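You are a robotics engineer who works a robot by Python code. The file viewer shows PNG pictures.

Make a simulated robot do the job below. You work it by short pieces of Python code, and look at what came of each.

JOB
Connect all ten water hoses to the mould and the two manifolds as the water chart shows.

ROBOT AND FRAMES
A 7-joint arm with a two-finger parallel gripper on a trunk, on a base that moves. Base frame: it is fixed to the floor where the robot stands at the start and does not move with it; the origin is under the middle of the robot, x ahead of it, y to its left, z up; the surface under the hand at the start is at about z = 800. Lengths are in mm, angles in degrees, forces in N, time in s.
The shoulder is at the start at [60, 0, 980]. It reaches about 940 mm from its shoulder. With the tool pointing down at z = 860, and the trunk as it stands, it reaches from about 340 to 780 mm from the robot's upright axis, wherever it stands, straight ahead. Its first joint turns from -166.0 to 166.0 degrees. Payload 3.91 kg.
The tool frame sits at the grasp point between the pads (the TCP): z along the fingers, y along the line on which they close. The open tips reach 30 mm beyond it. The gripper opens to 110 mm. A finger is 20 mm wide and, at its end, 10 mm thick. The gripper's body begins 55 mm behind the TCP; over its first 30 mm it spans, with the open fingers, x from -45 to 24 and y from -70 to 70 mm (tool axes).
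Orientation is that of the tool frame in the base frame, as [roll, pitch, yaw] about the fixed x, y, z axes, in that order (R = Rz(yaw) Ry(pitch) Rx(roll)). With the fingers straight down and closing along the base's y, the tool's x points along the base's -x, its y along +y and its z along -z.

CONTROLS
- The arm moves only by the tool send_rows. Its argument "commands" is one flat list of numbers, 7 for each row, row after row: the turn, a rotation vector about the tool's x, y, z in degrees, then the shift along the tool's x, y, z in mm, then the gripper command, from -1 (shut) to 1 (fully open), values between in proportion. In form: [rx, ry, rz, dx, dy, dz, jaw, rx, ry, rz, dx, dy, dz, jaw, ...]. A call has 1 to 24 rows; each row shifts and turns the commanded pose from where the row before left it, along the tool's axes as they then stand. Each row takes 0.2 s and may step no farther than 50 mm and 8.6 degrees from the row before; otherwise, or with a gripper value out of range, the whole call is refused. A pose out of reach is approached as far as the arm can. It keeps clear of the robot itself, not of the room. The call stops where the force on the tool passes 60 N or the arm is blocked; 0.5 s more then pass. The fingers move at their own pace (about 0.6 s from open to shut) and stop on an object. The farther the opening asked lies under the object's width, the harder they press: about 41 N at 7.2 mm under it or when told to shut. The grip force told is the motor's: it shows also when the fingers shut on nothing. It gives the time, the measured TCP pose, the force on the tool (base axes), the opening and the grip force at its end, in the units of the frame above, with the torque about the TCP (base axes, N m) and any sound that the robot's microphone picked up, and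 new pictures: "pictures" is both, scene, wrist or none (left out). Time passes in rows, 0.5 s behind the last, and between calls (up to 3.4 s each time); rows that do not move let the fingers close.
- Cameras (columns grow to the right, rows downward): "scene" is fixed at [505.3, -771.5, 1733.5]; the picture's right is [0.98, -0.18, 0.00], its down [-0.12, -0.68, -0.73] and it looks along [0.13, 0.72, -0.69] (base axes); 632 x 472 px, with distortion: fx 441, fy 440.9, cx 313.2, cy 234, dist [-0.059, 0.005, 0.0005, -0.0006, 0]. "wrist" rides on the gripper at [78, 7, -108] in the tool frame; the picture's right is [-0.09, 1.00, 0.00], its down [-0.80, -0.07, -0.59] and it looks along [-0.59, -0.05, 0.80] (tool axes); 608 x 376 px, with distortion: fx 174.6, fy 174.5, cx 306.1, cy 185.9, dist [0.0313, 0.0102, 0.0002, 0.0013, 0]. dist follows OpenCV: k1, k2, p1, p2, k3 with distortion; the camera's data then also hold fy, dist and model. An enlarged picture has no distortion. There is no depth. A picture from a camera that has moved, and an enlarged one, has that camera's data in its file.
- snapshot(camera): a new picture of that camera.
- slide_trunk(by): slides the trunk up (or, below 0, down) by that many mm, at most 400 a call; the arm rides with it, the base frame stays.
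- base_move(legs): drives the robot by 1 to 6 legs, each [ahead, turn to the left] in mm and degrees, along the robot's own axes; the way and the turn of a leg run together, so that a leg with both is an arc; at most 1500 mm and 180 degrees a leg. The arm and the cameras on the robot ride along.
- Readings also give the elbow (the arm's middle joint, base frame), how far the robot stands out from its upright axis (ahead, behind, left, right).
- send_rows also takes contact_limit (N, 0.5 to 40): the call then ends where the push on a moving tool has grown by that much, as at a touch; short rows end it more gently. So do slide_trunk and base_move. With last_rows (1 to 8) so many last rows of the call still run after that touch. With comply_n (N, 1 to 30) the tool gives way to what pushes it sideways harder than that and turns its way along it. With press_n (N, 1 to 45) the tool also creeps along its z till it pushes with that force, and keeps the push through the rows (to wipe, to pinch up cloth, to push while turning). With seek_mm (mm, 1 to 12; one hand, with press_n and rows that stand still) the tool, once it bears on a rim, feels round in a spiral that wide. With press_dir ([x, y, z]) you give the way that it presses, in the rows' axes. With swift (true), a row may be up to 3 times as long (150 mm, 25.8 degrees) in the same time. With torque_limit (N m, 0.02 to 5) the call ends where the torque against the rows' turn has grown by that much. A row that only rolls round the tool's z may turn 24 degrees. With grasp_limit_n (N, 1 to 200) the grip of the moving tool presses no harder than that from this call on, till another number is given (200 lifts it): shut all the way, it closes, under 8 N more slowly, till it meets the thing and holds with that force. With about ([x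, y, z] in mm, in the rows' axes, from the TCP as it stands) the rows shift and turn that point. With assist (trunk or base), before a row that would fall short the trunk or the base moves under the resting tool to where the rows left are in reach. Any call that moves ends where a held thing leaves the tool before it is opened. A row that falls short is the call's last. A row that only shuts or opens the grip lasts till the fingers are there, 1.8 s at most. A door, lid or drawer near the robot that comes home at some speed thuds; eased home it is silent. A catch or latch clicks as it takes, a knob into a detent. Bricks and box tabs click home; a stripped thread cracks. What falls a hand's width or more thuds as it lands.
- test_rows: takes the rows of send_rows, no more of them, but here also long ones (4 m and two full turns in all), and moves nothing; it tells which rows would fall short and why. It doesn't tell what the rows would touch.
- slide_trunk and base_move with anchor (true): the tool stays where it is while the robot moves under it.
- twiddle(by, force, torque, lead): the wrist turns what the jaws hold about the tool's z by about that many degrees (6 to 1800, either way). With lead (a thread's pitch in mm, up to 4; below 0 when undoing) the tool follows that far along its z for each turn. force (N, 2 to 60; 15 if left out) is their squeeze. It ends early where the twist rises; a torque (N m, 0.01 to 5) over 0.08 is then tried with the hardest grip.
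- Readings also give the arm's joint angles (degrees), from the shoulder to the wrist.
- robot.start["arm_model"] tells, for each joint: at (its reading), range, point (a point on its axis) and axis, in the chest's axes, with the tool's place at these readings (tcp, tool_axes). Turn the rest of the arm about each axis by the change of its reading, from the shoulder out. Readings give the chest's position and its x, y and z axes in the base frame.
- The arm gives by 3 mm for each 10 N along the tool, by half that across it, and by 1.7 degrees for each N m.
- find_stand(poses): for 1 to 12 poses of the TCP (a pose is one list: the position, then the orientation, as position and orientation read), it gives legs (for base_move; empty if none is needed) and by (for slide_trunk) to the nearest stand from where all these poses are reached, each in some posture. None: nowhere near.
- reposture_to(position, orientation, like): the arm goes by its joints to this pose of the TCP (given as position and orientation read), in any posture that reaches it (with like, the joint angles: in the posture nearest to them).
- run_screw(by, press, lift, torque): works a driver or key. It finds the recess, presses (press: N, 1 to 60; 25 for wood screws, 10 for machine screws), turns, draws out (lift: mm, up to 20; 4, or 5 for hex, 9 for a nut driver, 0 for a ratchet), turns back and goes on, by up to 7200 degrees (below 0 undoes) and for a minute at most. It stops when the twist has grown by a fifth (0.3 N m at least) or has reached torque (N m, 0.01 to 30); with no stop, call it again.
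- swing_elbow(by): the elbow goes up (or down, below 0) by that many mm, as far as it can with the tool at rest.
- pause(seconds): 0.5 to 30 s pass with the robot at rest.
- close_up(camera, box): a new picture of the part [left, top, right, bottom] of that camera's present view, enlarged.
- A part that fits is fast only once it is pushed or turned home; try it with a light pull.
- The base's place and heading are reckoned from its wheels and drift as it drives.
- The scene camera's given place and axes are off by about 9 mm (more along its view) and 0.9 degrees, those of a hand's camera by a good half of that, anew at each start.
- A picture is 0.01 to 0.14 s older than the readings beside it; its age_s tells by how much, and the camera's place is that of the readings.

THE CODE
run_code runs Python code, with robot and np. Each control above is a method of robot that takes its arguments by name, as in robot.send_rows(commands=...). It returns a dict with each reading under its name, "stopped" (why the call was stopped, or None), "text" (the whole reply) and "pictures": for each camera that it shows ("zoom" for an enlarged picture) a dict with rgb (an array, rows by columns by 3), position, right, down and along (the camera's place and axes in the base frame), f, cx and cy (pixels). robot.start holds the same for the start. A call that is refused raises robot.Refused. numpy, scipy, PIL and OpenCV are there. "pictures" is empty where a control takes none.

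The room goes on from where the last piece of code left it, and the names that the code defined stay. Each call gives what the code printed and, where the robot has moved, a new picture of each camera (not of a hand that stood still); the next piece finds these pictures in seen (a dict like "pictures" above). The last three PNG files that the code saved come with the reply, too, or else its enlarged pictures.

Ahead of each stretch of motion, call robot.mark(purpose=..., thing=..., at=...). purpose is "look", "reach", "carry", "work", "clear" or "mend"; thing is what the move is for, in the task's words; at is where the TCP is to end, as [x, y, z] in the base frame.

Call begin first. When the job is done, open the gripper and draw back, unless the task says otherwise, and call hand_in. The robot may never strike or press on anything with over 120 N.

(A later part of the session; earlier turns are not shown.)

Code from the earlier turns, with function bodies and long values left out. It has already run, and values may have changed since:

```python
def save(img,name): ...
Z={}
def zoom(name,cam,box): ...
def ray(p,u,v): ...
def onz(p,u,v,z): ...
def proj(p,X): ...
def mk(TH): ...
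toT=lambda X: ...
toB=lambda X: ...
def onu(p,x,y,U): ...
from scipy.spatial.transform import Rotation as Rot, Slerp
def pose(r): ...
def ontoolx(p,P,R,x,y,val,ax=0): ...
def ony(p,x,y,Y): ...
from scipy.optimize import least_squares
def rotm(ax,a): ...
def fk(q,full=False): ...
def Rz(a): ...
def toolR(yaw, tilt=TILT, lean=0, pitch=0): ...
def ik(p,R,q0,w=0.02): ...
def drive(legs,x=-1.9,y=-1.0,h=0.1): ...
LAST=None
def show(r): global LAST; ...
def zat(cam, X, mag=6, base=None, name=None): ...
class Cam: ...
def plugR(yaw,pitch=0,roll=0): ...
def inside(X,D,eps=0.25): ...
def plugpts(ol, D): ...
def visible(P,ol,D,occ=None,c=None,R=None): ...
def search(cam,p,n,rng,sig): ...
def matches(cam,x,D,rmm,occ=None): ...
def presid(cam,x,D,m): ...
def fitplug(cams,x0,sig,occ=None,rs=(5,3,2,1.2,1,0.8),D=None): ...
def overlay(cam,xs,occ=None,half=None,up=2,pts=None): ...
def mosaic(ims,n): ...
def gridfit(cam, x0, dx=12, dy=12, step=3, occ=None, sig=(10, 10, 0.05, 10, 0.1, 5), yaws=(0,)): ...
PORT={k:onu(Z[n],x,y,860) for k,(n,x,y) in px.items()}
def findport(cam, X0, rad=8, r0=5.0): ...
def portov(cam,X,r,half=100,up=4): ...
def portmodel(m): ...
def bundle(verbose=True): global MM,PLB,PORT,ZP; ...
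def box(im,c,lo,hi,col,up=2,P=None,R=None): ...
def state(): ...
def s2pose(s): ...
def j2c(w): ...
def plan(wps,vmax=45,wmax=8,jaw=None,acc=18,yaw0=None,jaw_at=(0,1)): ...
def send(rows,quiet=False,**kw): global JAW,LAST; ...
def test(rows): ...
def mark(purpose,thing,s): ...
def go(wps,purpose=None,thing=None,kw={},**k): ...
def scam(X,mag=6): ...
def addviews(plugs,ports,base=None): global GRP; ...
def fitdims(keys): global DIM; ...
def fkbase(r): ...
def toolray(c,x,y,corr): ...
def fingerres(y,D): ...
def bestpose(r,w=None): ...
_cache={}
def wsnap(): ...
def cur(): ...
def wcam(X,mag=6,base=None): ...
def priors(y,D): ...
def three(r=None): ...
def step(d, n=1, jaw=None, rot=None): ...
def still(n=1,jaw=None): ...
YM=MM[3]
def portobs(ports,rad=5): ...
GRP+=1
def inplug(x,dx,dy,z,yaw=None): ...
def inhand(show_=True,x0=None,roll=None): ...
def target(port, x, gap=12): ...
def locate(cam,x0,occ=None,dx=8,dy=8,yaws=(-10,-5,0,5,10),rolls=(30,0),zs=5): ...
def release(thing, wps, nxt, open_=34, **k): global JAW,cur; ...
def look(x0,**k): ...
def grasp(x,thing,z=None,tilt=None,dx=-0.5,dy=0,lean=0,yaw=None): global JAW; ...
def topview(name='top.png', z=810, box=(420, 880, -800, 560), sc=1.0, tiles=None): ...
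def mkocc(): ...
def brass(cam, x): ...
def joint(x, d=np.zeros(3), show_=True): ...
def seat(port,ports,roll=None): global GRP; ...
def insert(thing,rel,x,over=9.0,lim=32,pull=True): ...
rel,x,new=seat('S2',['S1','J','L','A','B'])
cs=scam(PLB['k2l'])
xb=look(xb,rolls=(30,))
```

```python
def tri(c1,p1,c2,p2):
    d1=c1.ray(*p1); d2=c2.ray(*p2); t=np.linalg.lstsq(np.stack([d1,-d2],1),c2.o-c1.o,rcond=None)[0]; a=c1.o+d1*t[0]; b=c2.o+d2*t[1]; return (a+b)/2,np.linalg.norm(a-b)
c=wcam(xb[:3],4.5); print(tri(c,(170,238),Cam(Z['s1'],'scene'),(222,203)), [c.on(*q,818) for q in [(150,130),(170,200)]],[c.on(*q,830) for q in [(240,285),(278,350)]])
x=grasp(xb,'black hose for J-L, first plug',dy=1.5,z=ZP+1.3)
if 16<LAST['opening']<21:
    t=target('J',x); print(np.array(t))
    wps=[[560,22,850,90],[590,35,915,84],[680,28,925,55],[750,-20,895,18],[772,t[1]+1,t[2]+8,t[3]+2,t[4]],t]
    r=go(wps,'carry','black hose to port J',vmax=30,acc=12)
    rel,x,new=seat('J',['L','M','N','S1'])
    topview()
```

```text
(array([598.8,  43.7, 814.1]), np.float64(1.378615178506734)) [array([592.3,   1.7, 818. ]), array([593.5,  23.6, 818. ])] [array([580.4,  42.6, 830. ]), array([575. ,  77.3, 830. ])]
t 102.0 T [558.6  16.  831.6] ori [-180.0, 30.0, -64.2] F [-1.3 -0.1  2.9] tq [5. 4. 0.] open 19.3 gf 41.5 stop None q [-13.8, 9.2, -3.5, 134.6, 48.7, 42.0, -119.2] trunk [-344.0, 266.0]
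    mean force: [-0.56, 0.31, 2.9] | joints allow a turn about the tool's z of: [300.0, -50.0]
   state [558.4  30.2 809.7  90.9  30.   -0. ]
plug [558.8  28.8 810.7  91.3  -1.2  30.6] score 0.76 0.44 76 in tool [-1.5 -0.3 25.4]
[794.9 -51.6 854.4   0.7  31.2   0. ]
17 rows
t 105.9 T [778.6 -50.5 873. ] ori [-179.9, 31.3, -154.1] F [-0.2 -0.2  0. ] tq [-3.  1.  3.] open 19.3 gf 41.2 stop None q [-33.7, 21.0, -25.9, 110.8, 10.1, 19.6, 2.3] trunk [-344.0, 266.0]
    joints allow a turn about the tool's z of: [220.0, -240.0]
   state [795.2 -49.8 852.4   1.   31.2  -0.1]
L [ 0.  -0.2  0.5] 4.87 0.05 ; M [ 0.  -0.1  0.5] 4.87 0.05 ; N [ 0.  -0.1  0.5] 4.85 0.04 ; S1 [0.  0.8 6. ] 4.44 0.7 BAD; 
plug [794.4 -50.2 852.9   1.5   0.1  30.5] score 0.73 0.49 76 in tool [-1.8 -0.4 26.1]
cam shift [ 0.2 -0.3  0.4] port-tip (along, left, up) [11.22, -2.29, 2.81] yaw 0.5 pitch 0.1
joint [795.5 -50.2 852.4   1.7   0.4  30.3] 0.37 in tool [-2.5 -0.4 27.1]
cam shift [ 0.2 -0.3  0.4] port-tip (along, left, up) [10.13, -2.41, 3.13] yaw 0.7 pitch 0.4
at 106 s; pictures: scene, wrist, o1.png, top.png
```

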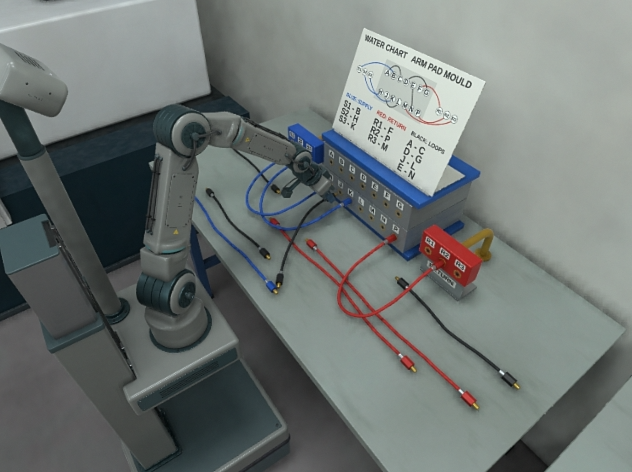

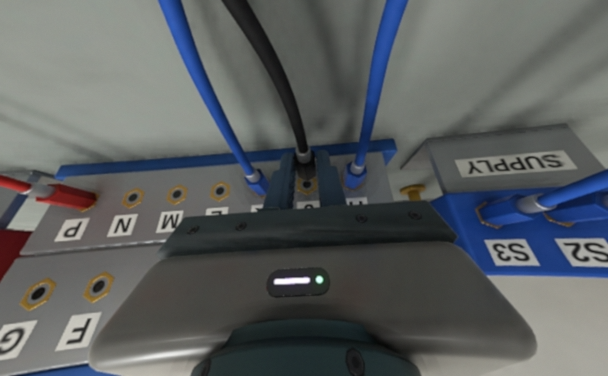

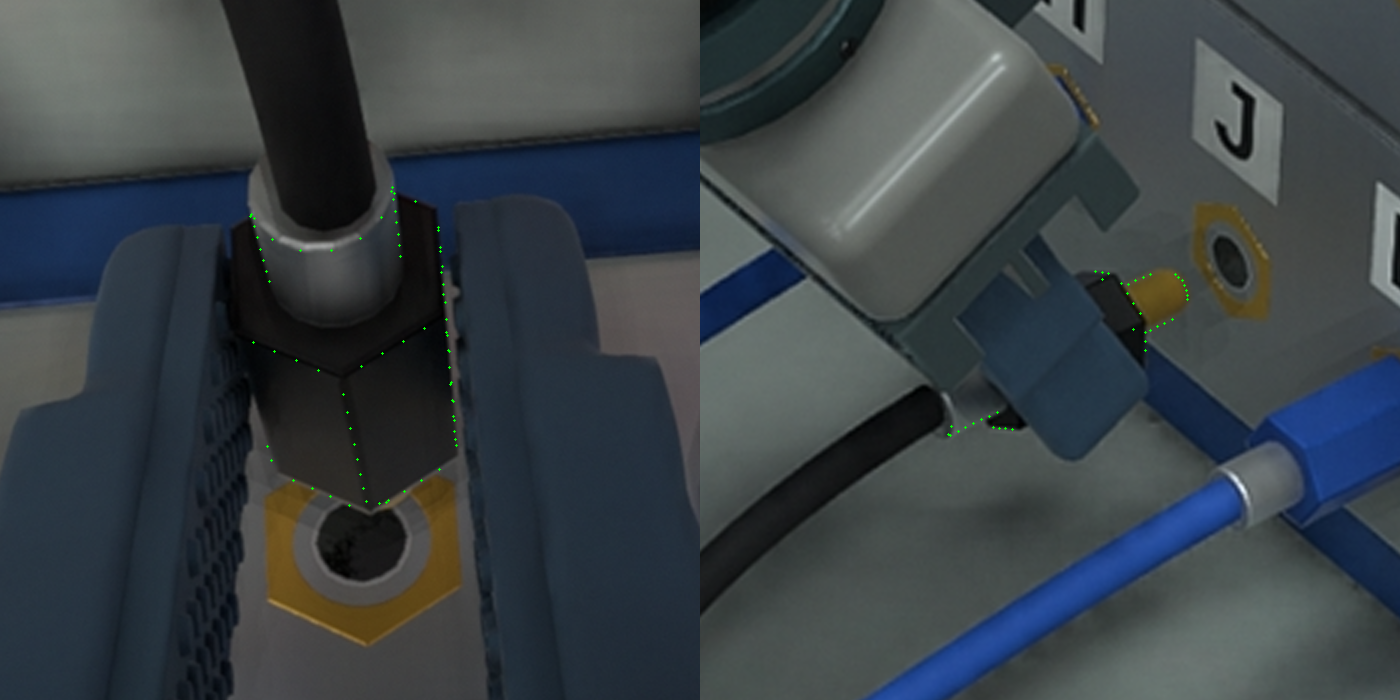

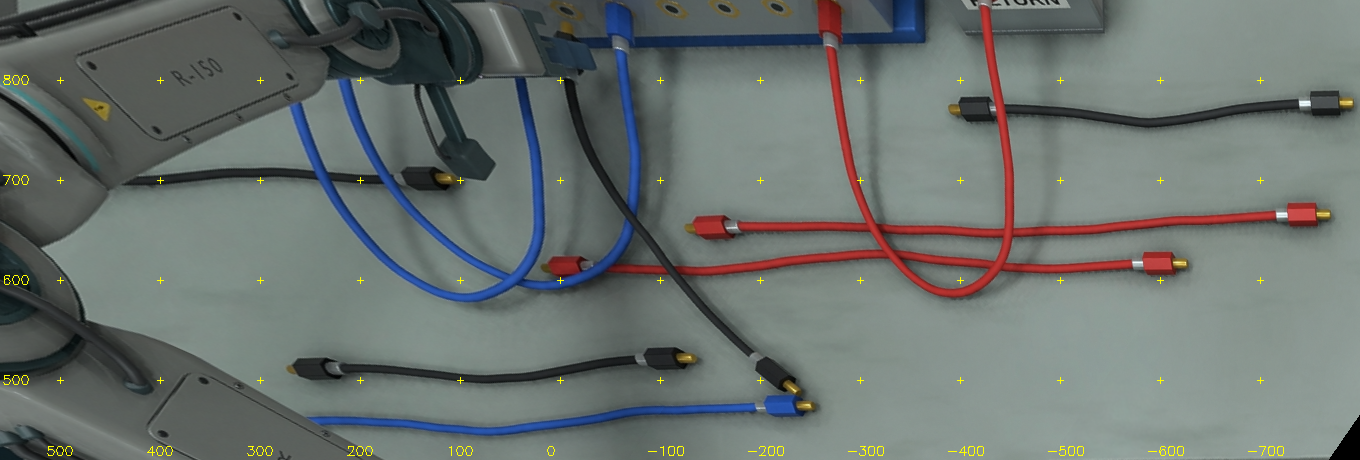

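```python
ok=insert('black hose into port J',rel,x)
cs=scam([525,-200,810]); xb=locate(cs,np.array([525,-200,809.5,-137,-2]),rolls=(30,0,15,45),zs=.7,dx=20,dy=20); save(overlay(cs,[xb],half=350,up=2),'o1.png')
```

```text
t 108.0 T [804.  -51.5 877.9] ori [-180.0, 30.0, -154.4] F [-22.8   0.4   2.3] tq [-0. 35.  3.] open 19.3 gf 41.0 stop None q [-30.5, 24.4, -24.2, 104.5, 11.6, 23.8, 0.9] trunk [-344.0, 266.0]
    joints allow a turn about the tool's z of: [210.0, -230.0] | heard: snap
   state [819.3 -52.3 855.1   0.6  29.9  -0. ]
advance 24.0 of 24.1 snap True
t 109.0 T [803.9 -51.2 876.2] ori [-179.9, 31.5, -154.5] F [10.8  2.3 -0.9] tq [  5. -18.   6.] open 19.3 gf 40.8 stop None q [-31.2, 23.4, -24.5, 106.5, 11.2, 21.0, 1.1] trunk [-344.0, 266.0]
    mean force: [7.14, 5.58, -1.76] | joints allow a turn about the tool's z of: [220.0, -230.0]
   state [819.5 -51.2 854.5   0.7  31.5  -0.1]
pull: moved 0.2 force 8.9
located [ 510.6 -187.8  809.5 -140.7   -6.    29.3] score 0.83
at 109 s; pictures: scene, wrist, o1.png
```

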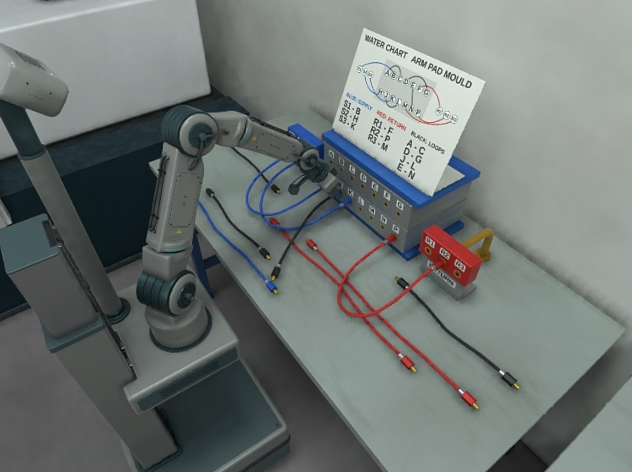

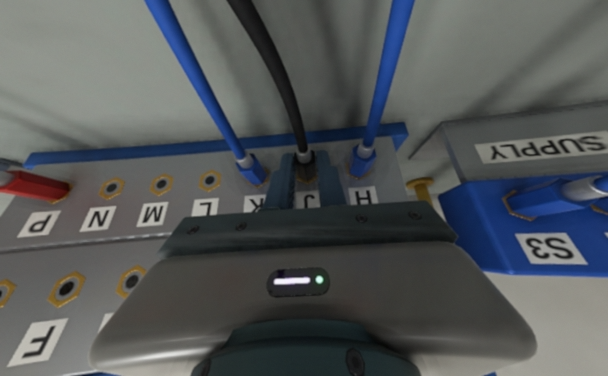

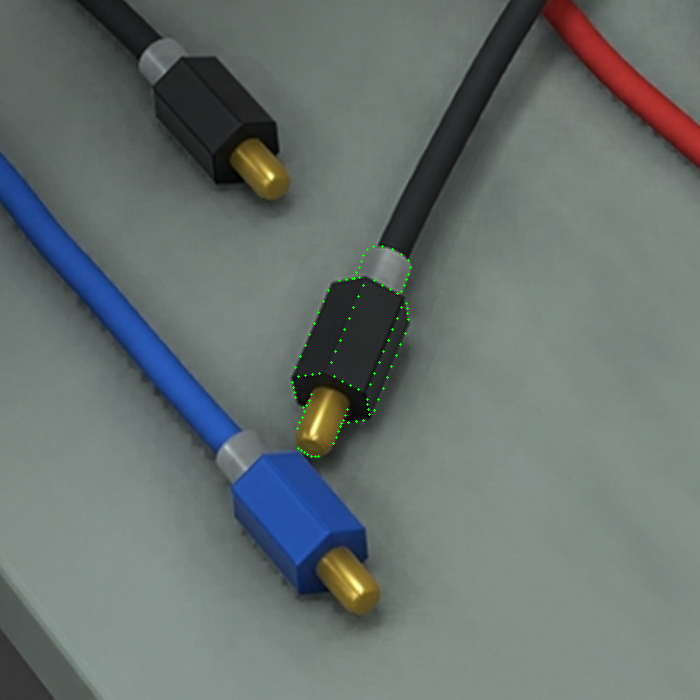

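```python
s=state(); wps=[[760,-75,930,-25],[600,-160,920,-100],inplug(xb,-12,0,ZP+40)]
rows,S_=plan([[*(s[:3]+[-16,0,40]),*s[3:]]]+wps+[inplug(xb,0,0,ZP+1)],wmax=8.4); rt=test(rows)
if 'every row is in reach' in rt['text']:
    release('black hose at J',wps,'black hose for J-L, second plug',open_=32,wmax=8.4)
    xb=look(xb,rolls=(30,0,15,45))
```

```text
test 21 every row is in reach
20 rows
t 114.1 T [ 530.7 -173.5  869.4] ori [180.0, 29.9, 64.2] F [ 0.1 -0.6 -0.1] tq [ 2. -2.  1.] open 32.0 gf 0.1 stop None q [-69.5, 31.2, -78.4, 124.2, 8.1, 69.4, 124.1] trunk [-344.0, 266.0]
    joints allow a turn about the tool's z of: [110.0, -320.0]
   state [ 519.4 -182.   847.4 -140.7   29.8   -0.1]
located [ 509.6 -187.6  810.9 -141.4   -5.7   30.6] score 0.78
at 114 s; pictures: scene, wrist, o2.png
```

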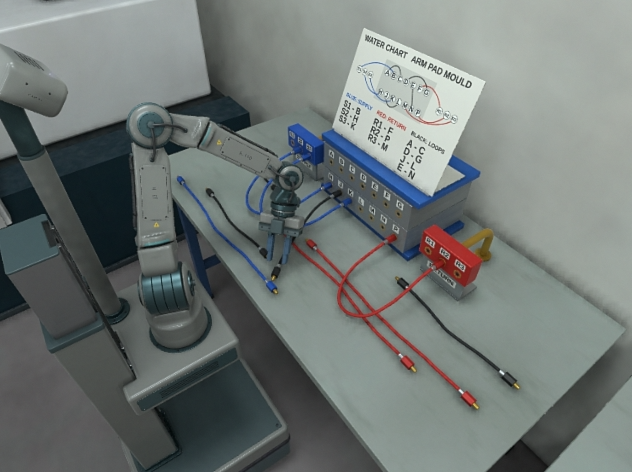

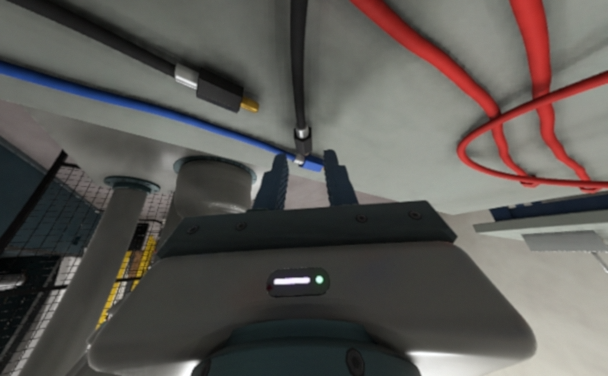

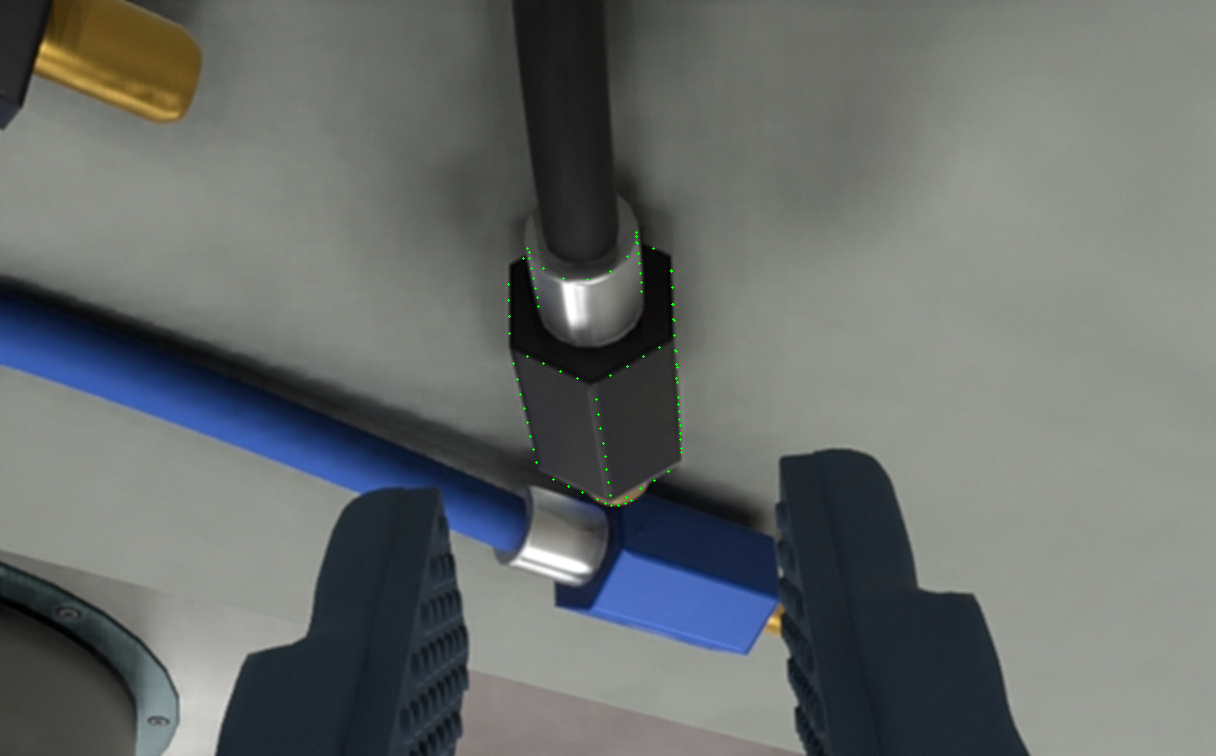

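```python
x=grasp(xb,'black hose for J-L, second plug',z=ZP+1.5)
if 16<LAST['opening']<21:
    x=joint(x); t=target('L',x); print(np.array(t))
    wps=[[520,-195,845,-135],[595,-235,895,-98],[690,-212,900,-48,t[4]],[760,t[1]-8,t[2]+14,t[3]-6,t[4]],t]
    r=go(wps,'carry','black hose to port L',vmax=36,acc=13,wmax=8.4)
    rel,x,new=seat('L',['M','N','A','F','G'])
    topview()
```

```text
t 116.0 T [ 522.2 -176.8  833. ] ori [-180.0, 29.9, 63.6] F [-0.1  0.4  0.7] tq [ 0.  1. -1.] open 19.5 gf 40.8 stop None q [-65.9, 33.8, -74.5, 127.8, 10.9, 63.7, 122.9] trunk [-344.0, 266.0]
    mean force: [-0.28, -0.03, -0.14] | joints allow a turn about the tool's z of: [110.0, -330.0]
   state [ 510.4 -186.9  811.7 -141.2   29.9   -0. ]
plug [ 509.3 -187.3  810.4 -141.4   -6.5   31. ] score 0.69 0.53 78 in tool [-2.6 -0.4 28.7]
joint [ 509.7 -187.4  810.5 -140.2   -6.6   31.2] 0.56 in tool [-2.4 -0.1 28.5]
[ 794.1 -151.9  856.4    0.2   36.5    0. ]
20 rows
t 120.5 T [ 775.1 -153.1  878.3] ori [180.0, 36.8, -155.3] F [-1.1 -0.6 -1. ] tq [-5.  1.  2.] open 19.5 gf 41.5 stop None q [-6.0, 16.1, -7.5, 117.3, 13.4, 10.2, -12.8] trunk [-344.0, 266.0]
    joints allow a turn about the tool's z of: [240.0, -230.0]
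   state [ 792.8 -152.6  857.7   -0.1   36.8   -0. ]
M [ 0.  -0.2  0. ] 4.85 0.05 ; N [ 0.  -0.7  0. ] 4.88 0.05 ; A [ 0.  -0.5 -0.1] 4.96 0.05 ; F [ 0.  -4.9  5. ] 3.83 0.42 BAD; G [ 0.  -4.3  4.8] 4.7 0.59 BAD; 
plug [ 791.1 -153.1  857.4   -1.1   -0.9   33.2] score 0.72 0.47 75 in tool [-0.7 -0.4 26.3]
cam shift [ 0.1 -0.5 -0. ] port-tip (along, left, up) [16.07, 1.56, -1.64] yaw -2.0 pitch -0.9
joint [ 792.7 -153.1  857.    -0.9   -0.2   33. ] 0.39 in tool [-1.8 -0.4 27.5]
cam shift [ 0.1 -0.5 -0. ] port-tip (along, left, up) [14.48, 1.49, -1.58] yaw -1.8 pitch -0.2
at 121 s; pictures: scene, wrist, o1.png, top.png
```

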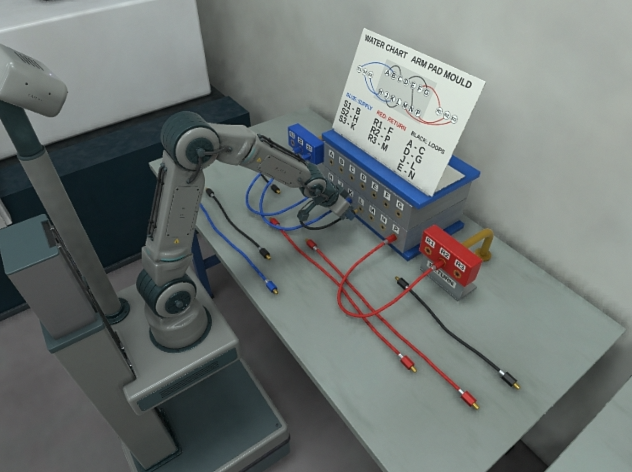

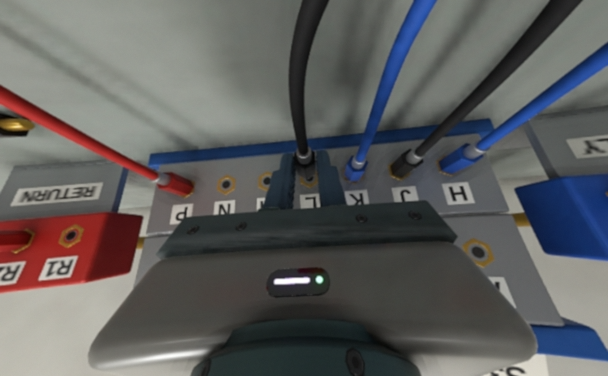

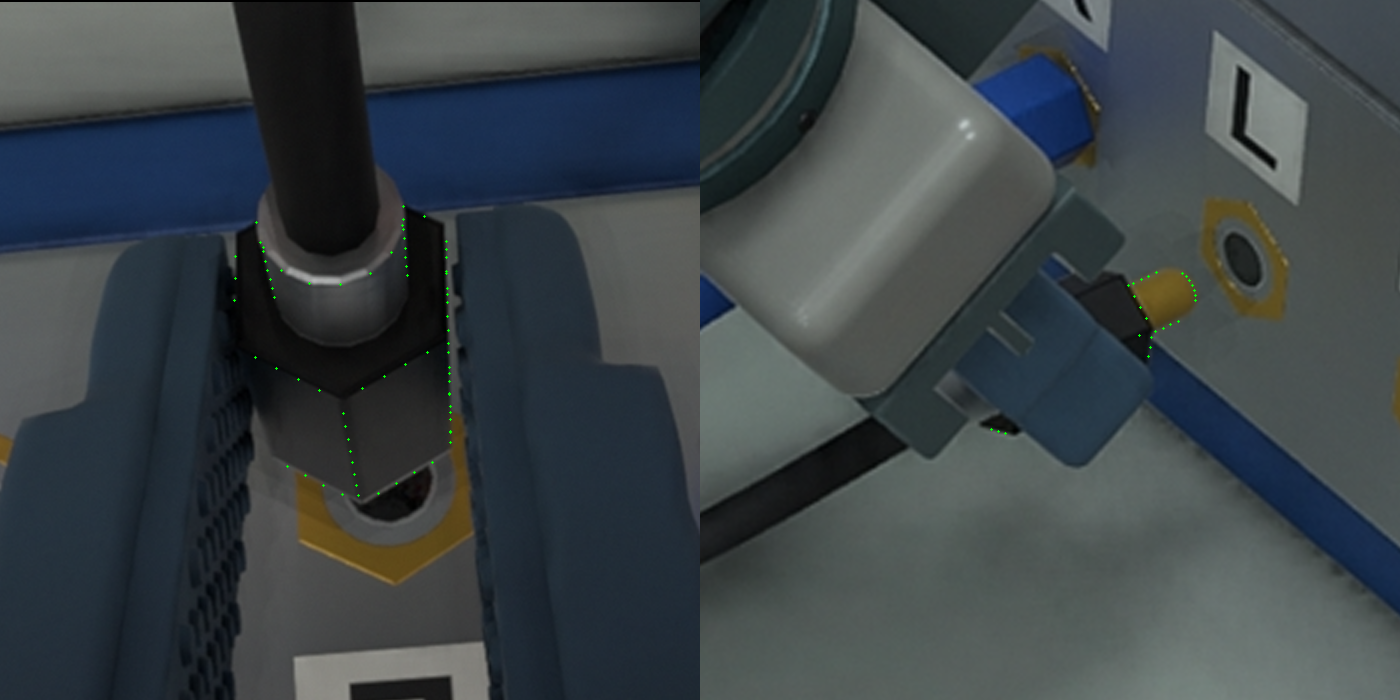

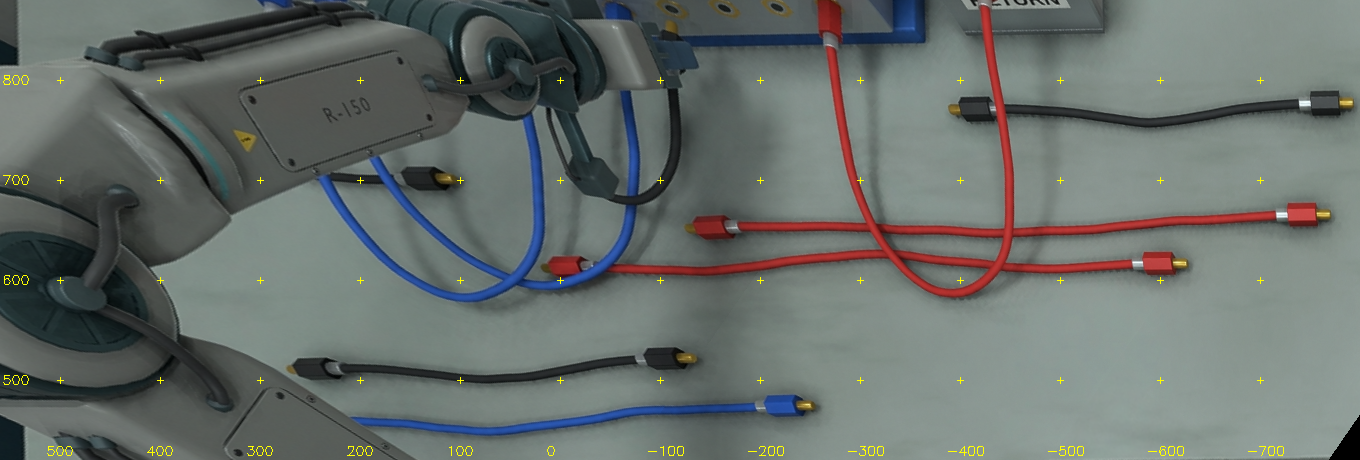

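```python
ok=insert('black hose into port L',rel,x)
topview()
```

```text
t 122.7 T [ 804.  -151.1  876.2] ori [180.0, 35.9, -153.6] F [-21.8   0.3   3.6] tq [ 2. 33. -1.] open 19.5 gf 41.2 stop None q [-3.2, 20.3, -4.9, 110.9, 13.9, 13.5, -15.1] trunk [-344.0, 266.0]
    joints allow a turn about the tool's z of: [230.0, -230.0] | heard: snap
   state [ 821.4 -151.8  856.7    1.6   35.9    0. ]
advance 28.6 of 28.5 snap True
t 123.8 T [ 802.9 -151.7  874.2] ori [-179.8, 37.4, -153.3] F [ 9.9 -1.6  1.2] tq [ -6. -26.   3.] open 19.5 gf 41.0 stop None q [-2.5, 19.5, -4.0, 112.7, 14.3, 10.8, -15.6] trunk [-344.0, 266.0]
    mean force: [9.19, 2.87, 0.84] | joints allow a turn about the tool's z of: [240.0, -230.0]
   state [ 821.  -151.6  854.9    1.7   37.4   -0.2]
pull: moved -0.4 force 9.5
at 124 s; pictures: scene, wrist, top.png
```

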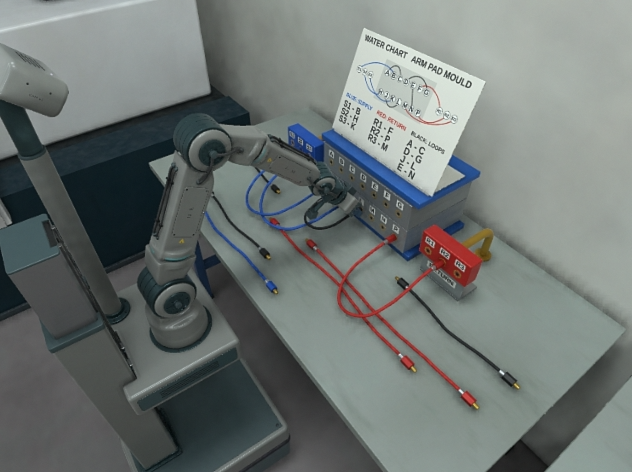

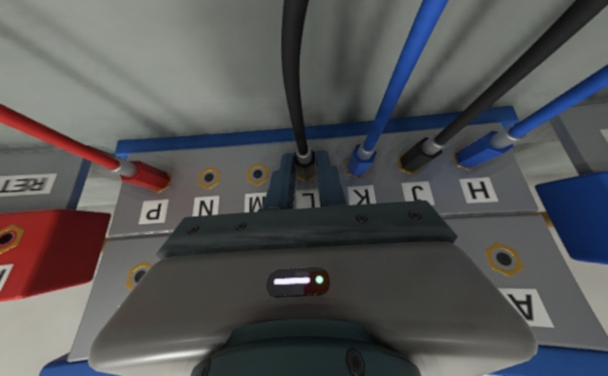

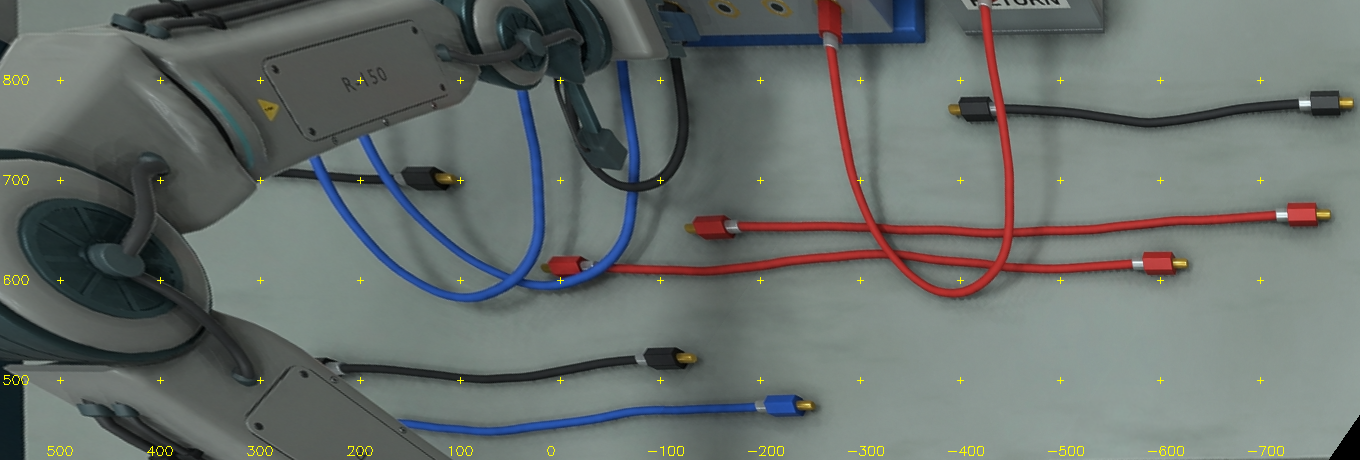

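```python
cs=scam(PLB['r2l']); xb=locate(cs,np.r_[PLB['r2l'],91,0],rolls=(30,),zs=.3)
release('black hose at L',[[730,-180,915,40],[660,-178,885,85],inplug(xb,-16,0,ZP+45)],'red hose for R3-M, first plug',open_=32)
xb=look(xb,rolls=(30,))
```

```text
located [ 653.1 -154.5  809.2   92.4   -0.2   31.8] score 0.8
15 rows
t 128.2 T [ 655.2 -186.1  876.1] ori [179.6, 29.6, -62.8] F [ 0.2 -0.3  0.1] tq [ 2.  0. -2.] open 31.9 gf 0.1 stop None q [26.5, 18.8, 10.4, 110.9, 27.5, 63.9, -123.9] trunk [-344.0, 266.0]
    joints allow a turn about the tool's z of: [310.0, -50.0]
   state [ 653.6 -170.7  854.3   92.6   29.6    0.3]
located [ 653.4 -154.8  808.3   92.7    0.2   29.6] score 0.72
at 128 s; pictures: scene, wrist, o2.png
```

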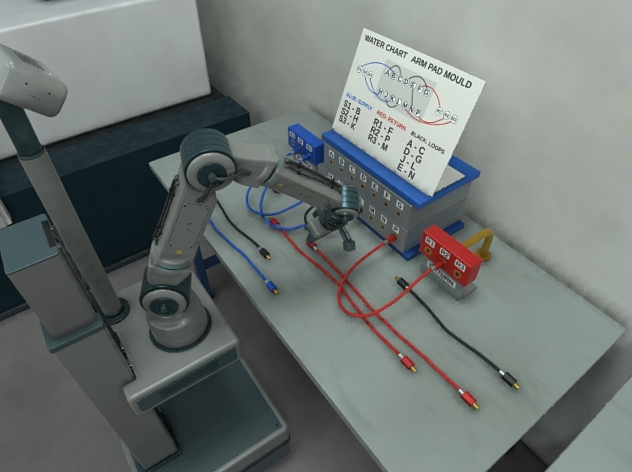

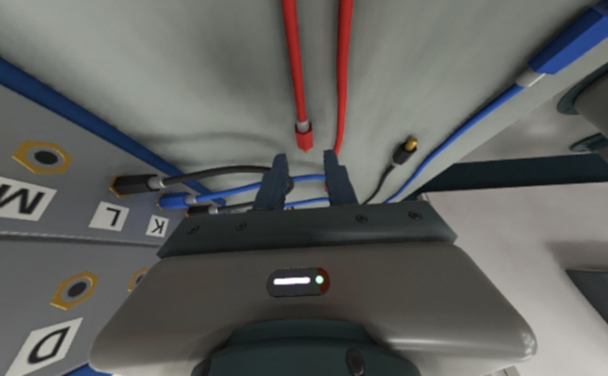

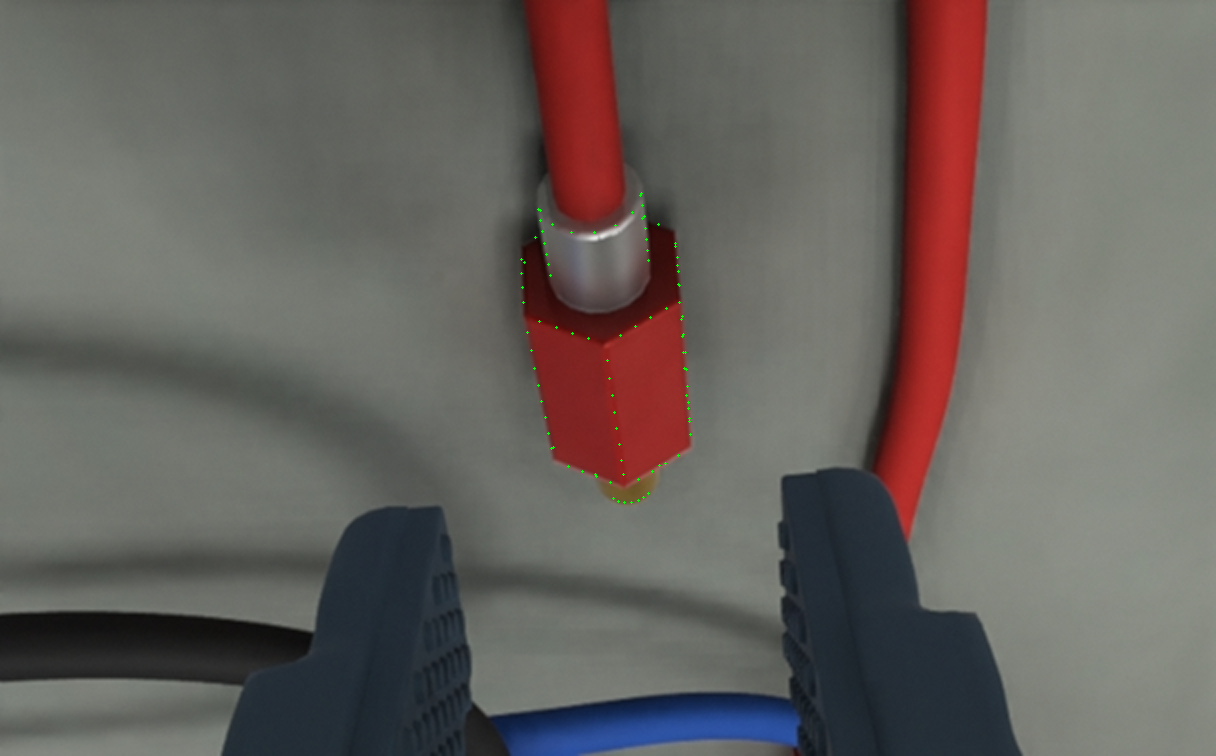

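```python
x=grasp(xb,'red hose for R3-M, first plug')
if 16<LAST['opening']<21:
    t=target('M',x); print(np.array(t))
    wps=[[654,-166,845,90],[690,-186,885,52],[757,t[1]+1,t[2]+14,t[3]+9,t[4]],t]
    r=go(wps,'carry','red hose to port M',vmax=34,acc=12)
    rel,x,new=seat('M',['N','A','B','R1'])
    topview()
```

```text
t 130.2 T [ 654.6 -170.2  834. ] ori [180.0, 30.0, -62.8] F [-0.5  0.1 -0.2] tq [-5.  0.  2.] open 19.1 gf 40.9 stop None q [25.7, 22.2, 11.5, 114.5, 29.4, 56.9, -126.3] trunk [-344.0, 266.0]
    mean force: [-0.14, -0.19, -0.03] | joints allow a turn about the tool's z of: [320.0, -130.0]
   state [ 653.7 -154.6  812.5   92.5   30.    -0. ]
plug [ 654.1 -156.5  810.5   92.5   -0.7   30.8] score 0.66 0.39 77 in tool [ 0.5 -0.4 27.7]
[ 797.9 -201.6  857.4    0.9   30.7    0. ]
15 rows
t 133.7 T [ 782.8 -199.8  877. ] ori [179.9, 30.8, -153.8] F [-0.8 -0.2  0.1] tq [ 1. -3.  3.] open 19.1 gf 40.8 stop None q [0.8, 18.8, -7.4, 110.8, 19.3, 20.9, -24.8] trunk [-344.0, 266.0]
    joints allow a turn about the tool's z of: [230.0, -220.0]
   state [ 799.4 -200.   855.8    1.4   30.9    0.1]
N [ 0.  -0.7 -0.4] 4.9 0.04 ; A [ 0.  -0.4 -0.1] 4.96 0.05 ; B [0.  1.  0.2] 4.99 0.05 ; R1 [0.  2.8 0.1] 4.79 0.05 ; 
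plug [ 798.  -200.4  853.8    1.8    1.3   30.6] score 0.71 0.42 80 in tool [-0.  -0.4 28. ]
cam shift [ 1.3  1.1 -0.1] port-tip (along, left, up) [11.2, -0.89, 0.84] yaw 0.9 pitch 1.3
joint [ 799.4 -200.3  853.1    2.     1.6   30.6] 0.37 in tool [-0.9 -0.4 29.3]
cam shift [ 1.3  1.1 -0.1] port-tip (along, left, up) [9.83, -1.02, 1.39] yaw 1.1 pitch 1.6
at 134 s; pictures: scene, wrist, o1.png, top.png
```

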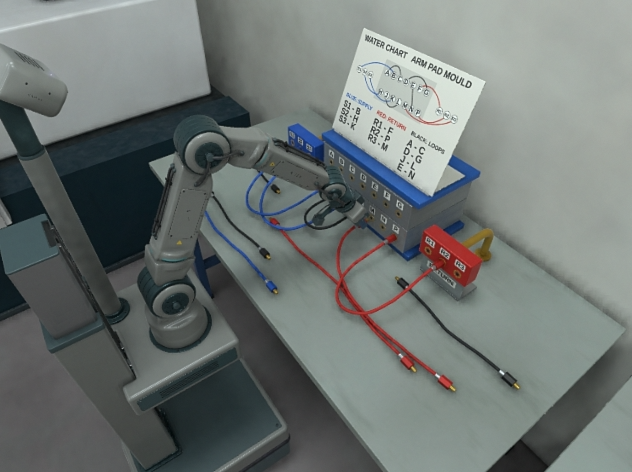

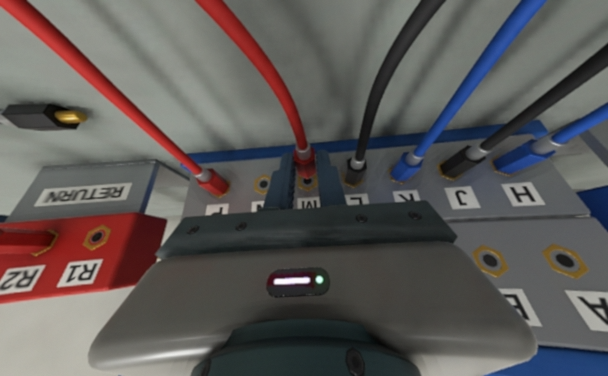

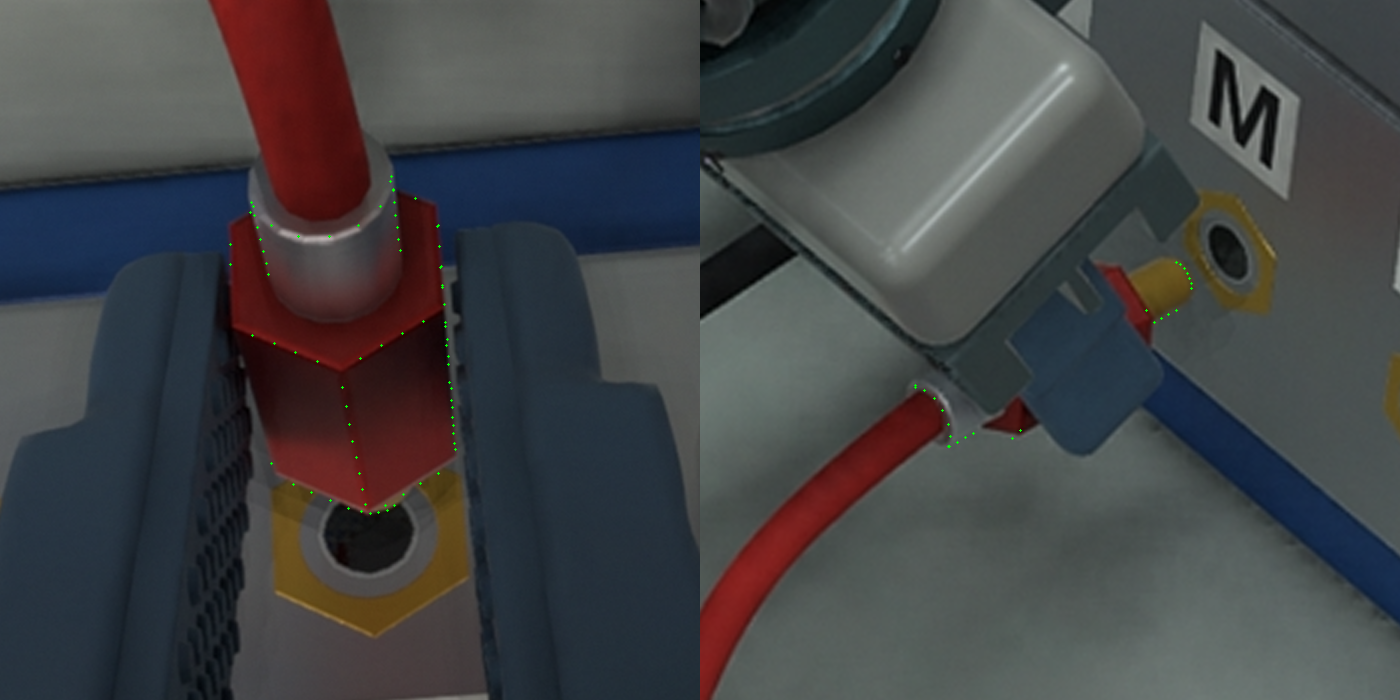

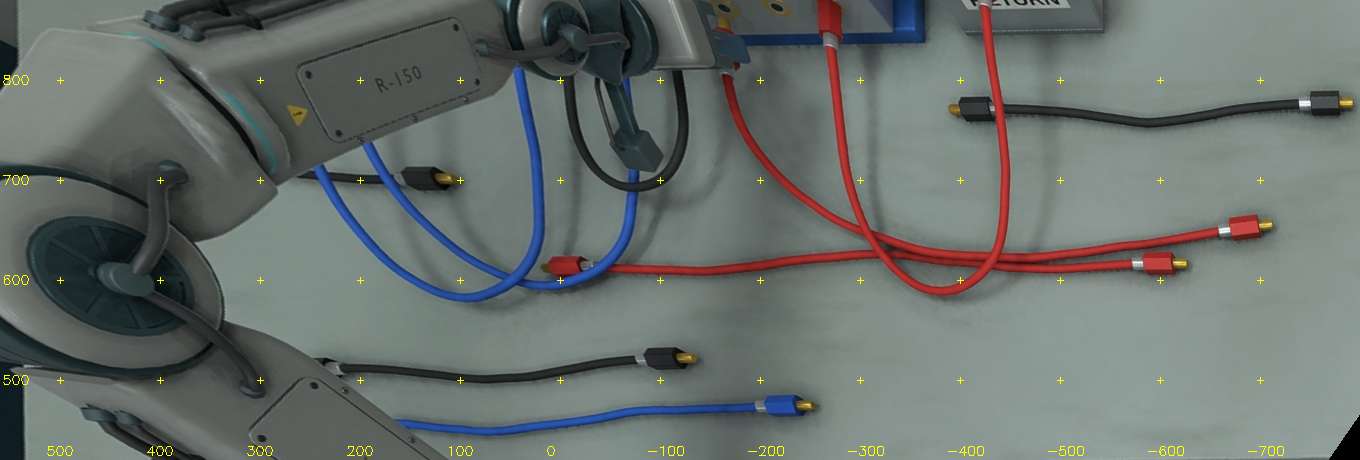

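```python
def seat(port,ports,roll=None):
    global GRP
    GRP+=1
    new,ims=portobs([port]+ports); save(mosaic(ims,5),'o2.png'); o0=new[0][0].o if new else np.zeros(3)
    def tr(X,y): return o0+Rot.from_rotvec(np.radians(y[3:])).apply(X-o0)+y[:3]
    def f(y): return np.r_[np.concatenate([(o[0].p(tr(PORT[o[1]],y))[0]-o[2])/(o[0].f/700) for o in new]),y[:3]/1.0,y[3:]/.2]
    y=least_squares(f,np.zeros(6),loss='soft_l1').x if new else np.zeros(6)
    d=tr(PORT[port],y)-PORT[port]
    if new: print('fit',np.round(y,2).tolist(),'res',f(y)[:-6])
    x=inhand(False,roll=roll)
    for k in range(2):
        a=plugR(*x[3:6])[:,0]; tip=x[:3]+a*28; rel=Rz(YM).T@(PORT[port]+d-tip)
        print('cam shift',d,'port-tip (along, left, up)',np.round(rel,2).tolist(),'yaw',round(x[3]-YM-y[5],1),'pitch',round(x[4],1))
        if k==0: x=joint(x,d)
    return rel,x,new
rel,x,new=seat('M',['N','A','B','R1'])
```

```text
M [0.  0.9 0.1] 4.88 0.05 ; N [0.  1.  0.1] 4.87 0.05 ; A [0.  1.9 0.2] 5.01 0.05 ; B [0.  1.4 0.1] 5.0 0.05 ; R1 [0.  2.9 0.1] 4.78 0.05 ; 
fit [0.21, -0.18, -0.01, 0.04, 0.0, 0.34] res [ 0.2  0.1  0.2  0.1 -0.  -0.1 -0.1  0.  -0.3 -0.1]
plug [ 797.8 -200.4  854.     1.8    1.4   30.6] score 0.72 0.45 80 in tool [ 0.1 -0.4 27.8]
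cam shift [ 0.2  0.9 -0. ] port-tip (along, left, up) [10.39, -1.01, 0.74] yaw 0.5 pitch 1.4
joint [ 798.4 -200.4  853.6    1.9    1.5   30.6] 0.39 in tool [-0.2 -0.4 28.3]
cam shift [ 0.2  0.9 -0. ] port-tip (along, left, up) [9.8, -1.09, 1.0] yaw 0.6 pitch 1.5
at 134 s; pictures: o2.png, o1.png
```

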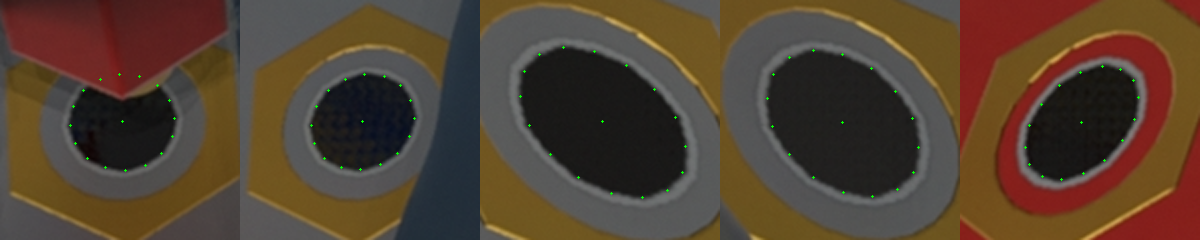

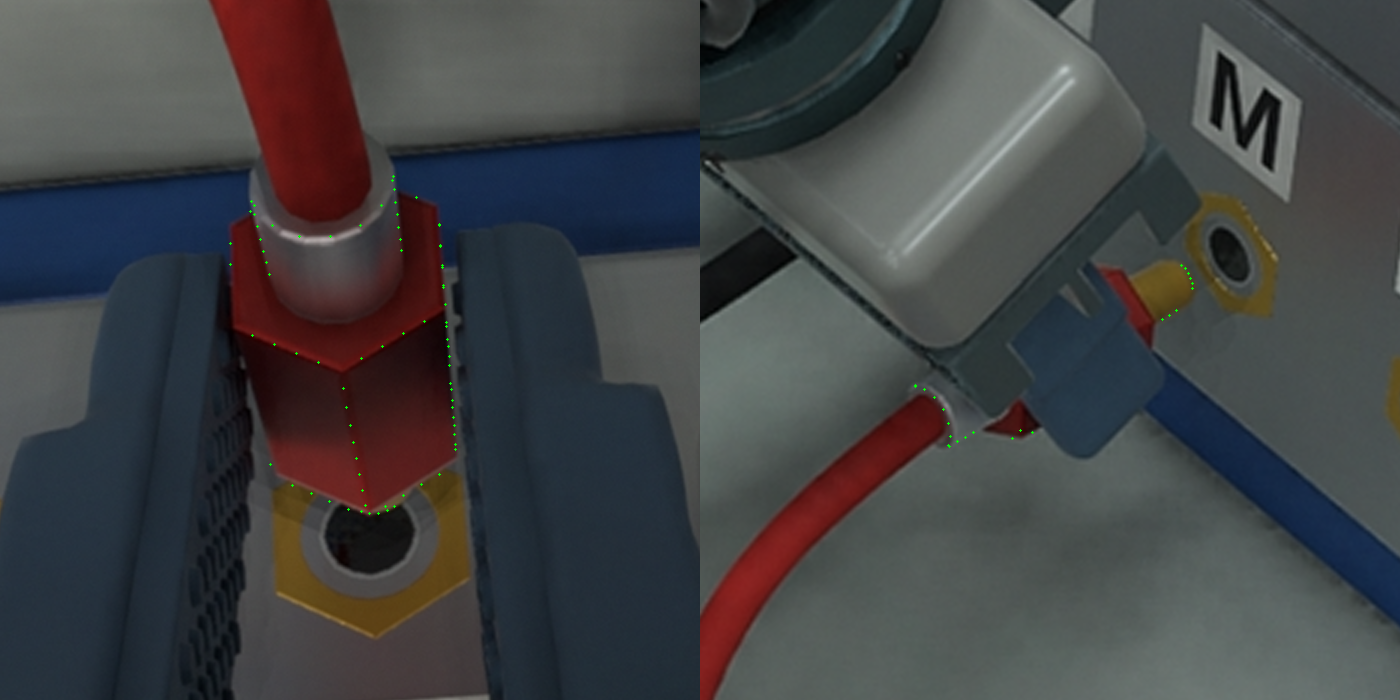

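```python
def wsnap():
    key=LAST['t']
    if key not in _cache:
        _cache.clear(); prev=None; same=0
        for i in range(14):
            w=robot.snapshot(camera='wrist')['pictures']['wrist']
            same=same+1 if (prev is not None and np.allclose(w['position'],prev,atol=.05)) else 0; prev=w['position']
            if same>=3: break
        _cache[key]=w
    return _cache[key]
ok=insert('red hose into port M',rel,x)
cs=scam([650,-670,810]); xb=locate(cs,np.array([650,-670,809.5,-84,0]),rolls=(30,0),zs=.7,dx=20,dy=24); save(overlay(cs,[xb],half=450,up=2),'o1.png')
```

```text
t 136.3 T [ 807.7 -202.   879.6] ori [179.7, 28.2, -155.0] F [-22.6   0.3   3.3] tq [ 1. 51. 12.] open 19.1 gf 41.1 stop None q [-1.5, 23.0, -10.0, 103.5, 16.8, 26.9, -20.2] trunk [-344.0, 266.0]
    joints allow a turn about the tool's z of: [230.0, -220.0] | heard: snap
   state [ 823.2 -201.   858.1    0.4   28.1    0.3]
advance 23.7 of 23.8 snap True
t 137.5 T [ 806.9 -201.2  878.6] ori [179.8, 30.2, -155.0] F [9.8 0.1 1.6] tq [  2. -25.   5.] open 19.0 gf 41.0 stop None q [-0.8, 21.8, -9.1, 105.8, 17.7, 23.6, -21.3] trunk [-344.0, 266.0]
    mean force: [8.56, 3.71, 0.97] | joints allow a turn about the tool's z of: [230.0, -220.0]
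   state [ 822.5 -201.1  856.8    0.3   30.2    0.1]
pull: moved -0.7 force 9.3
located [ 648.6 -672.1  809.3  -85.1    0.9  -23.6] score 0.78
at 138 s; pictures: scene, wrist, o1.png
```

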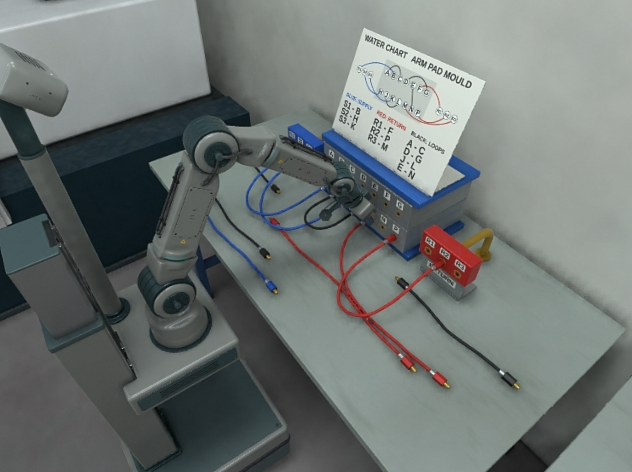

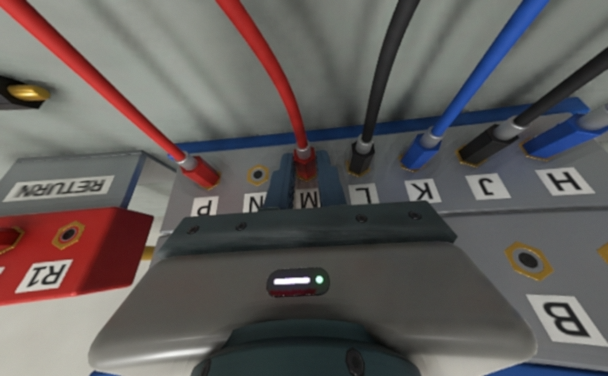

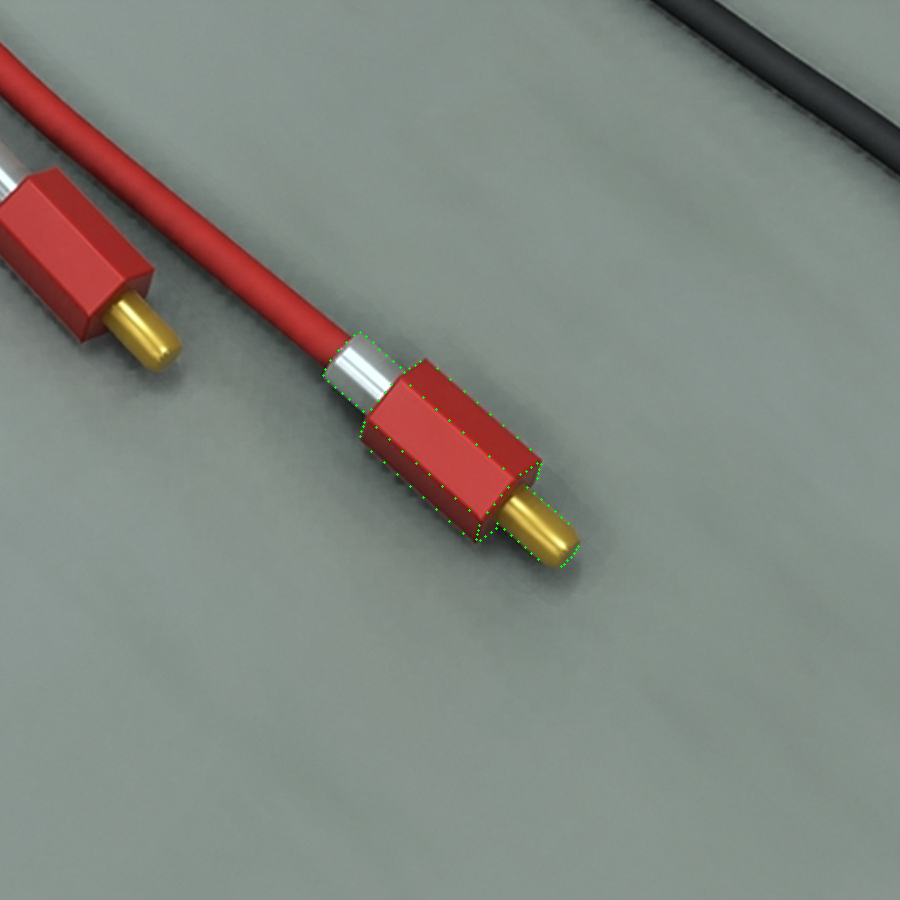

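```python
xb[5]=35
release('red hose at M',[[745,-290,945,-18],[675,-540,935,-65],inplug(xb,-12,0,ZP+40)],'red hose for R3-M, second plug',open_=34)
xb=look(xb,rolls=(30,0))
```

```text
15 rows
t 141.8 T [ 644.4 -641.6  872.3] ori [-179.9, 29.5, 119.9] F [-0.9  0.1  0.1] tq [2. 0. 2.] open 34.5 gf 0.1 stop None q [19.2, 39.0, -38.2, 86.6, 7.7, 37.1, 34.2] trunk [-344.0, 266.0]
    joints allow a turn about the tool's z of: [170.0, -250.0]
   state [ 645.2 -657.1  850.1  -85.    29.5   -0.1]
located [ 647.1 -673.   808.7  -84.4    0.3  -24.3] score 0.68
at 142 s; pictures: scene, wrist, o2.png
```

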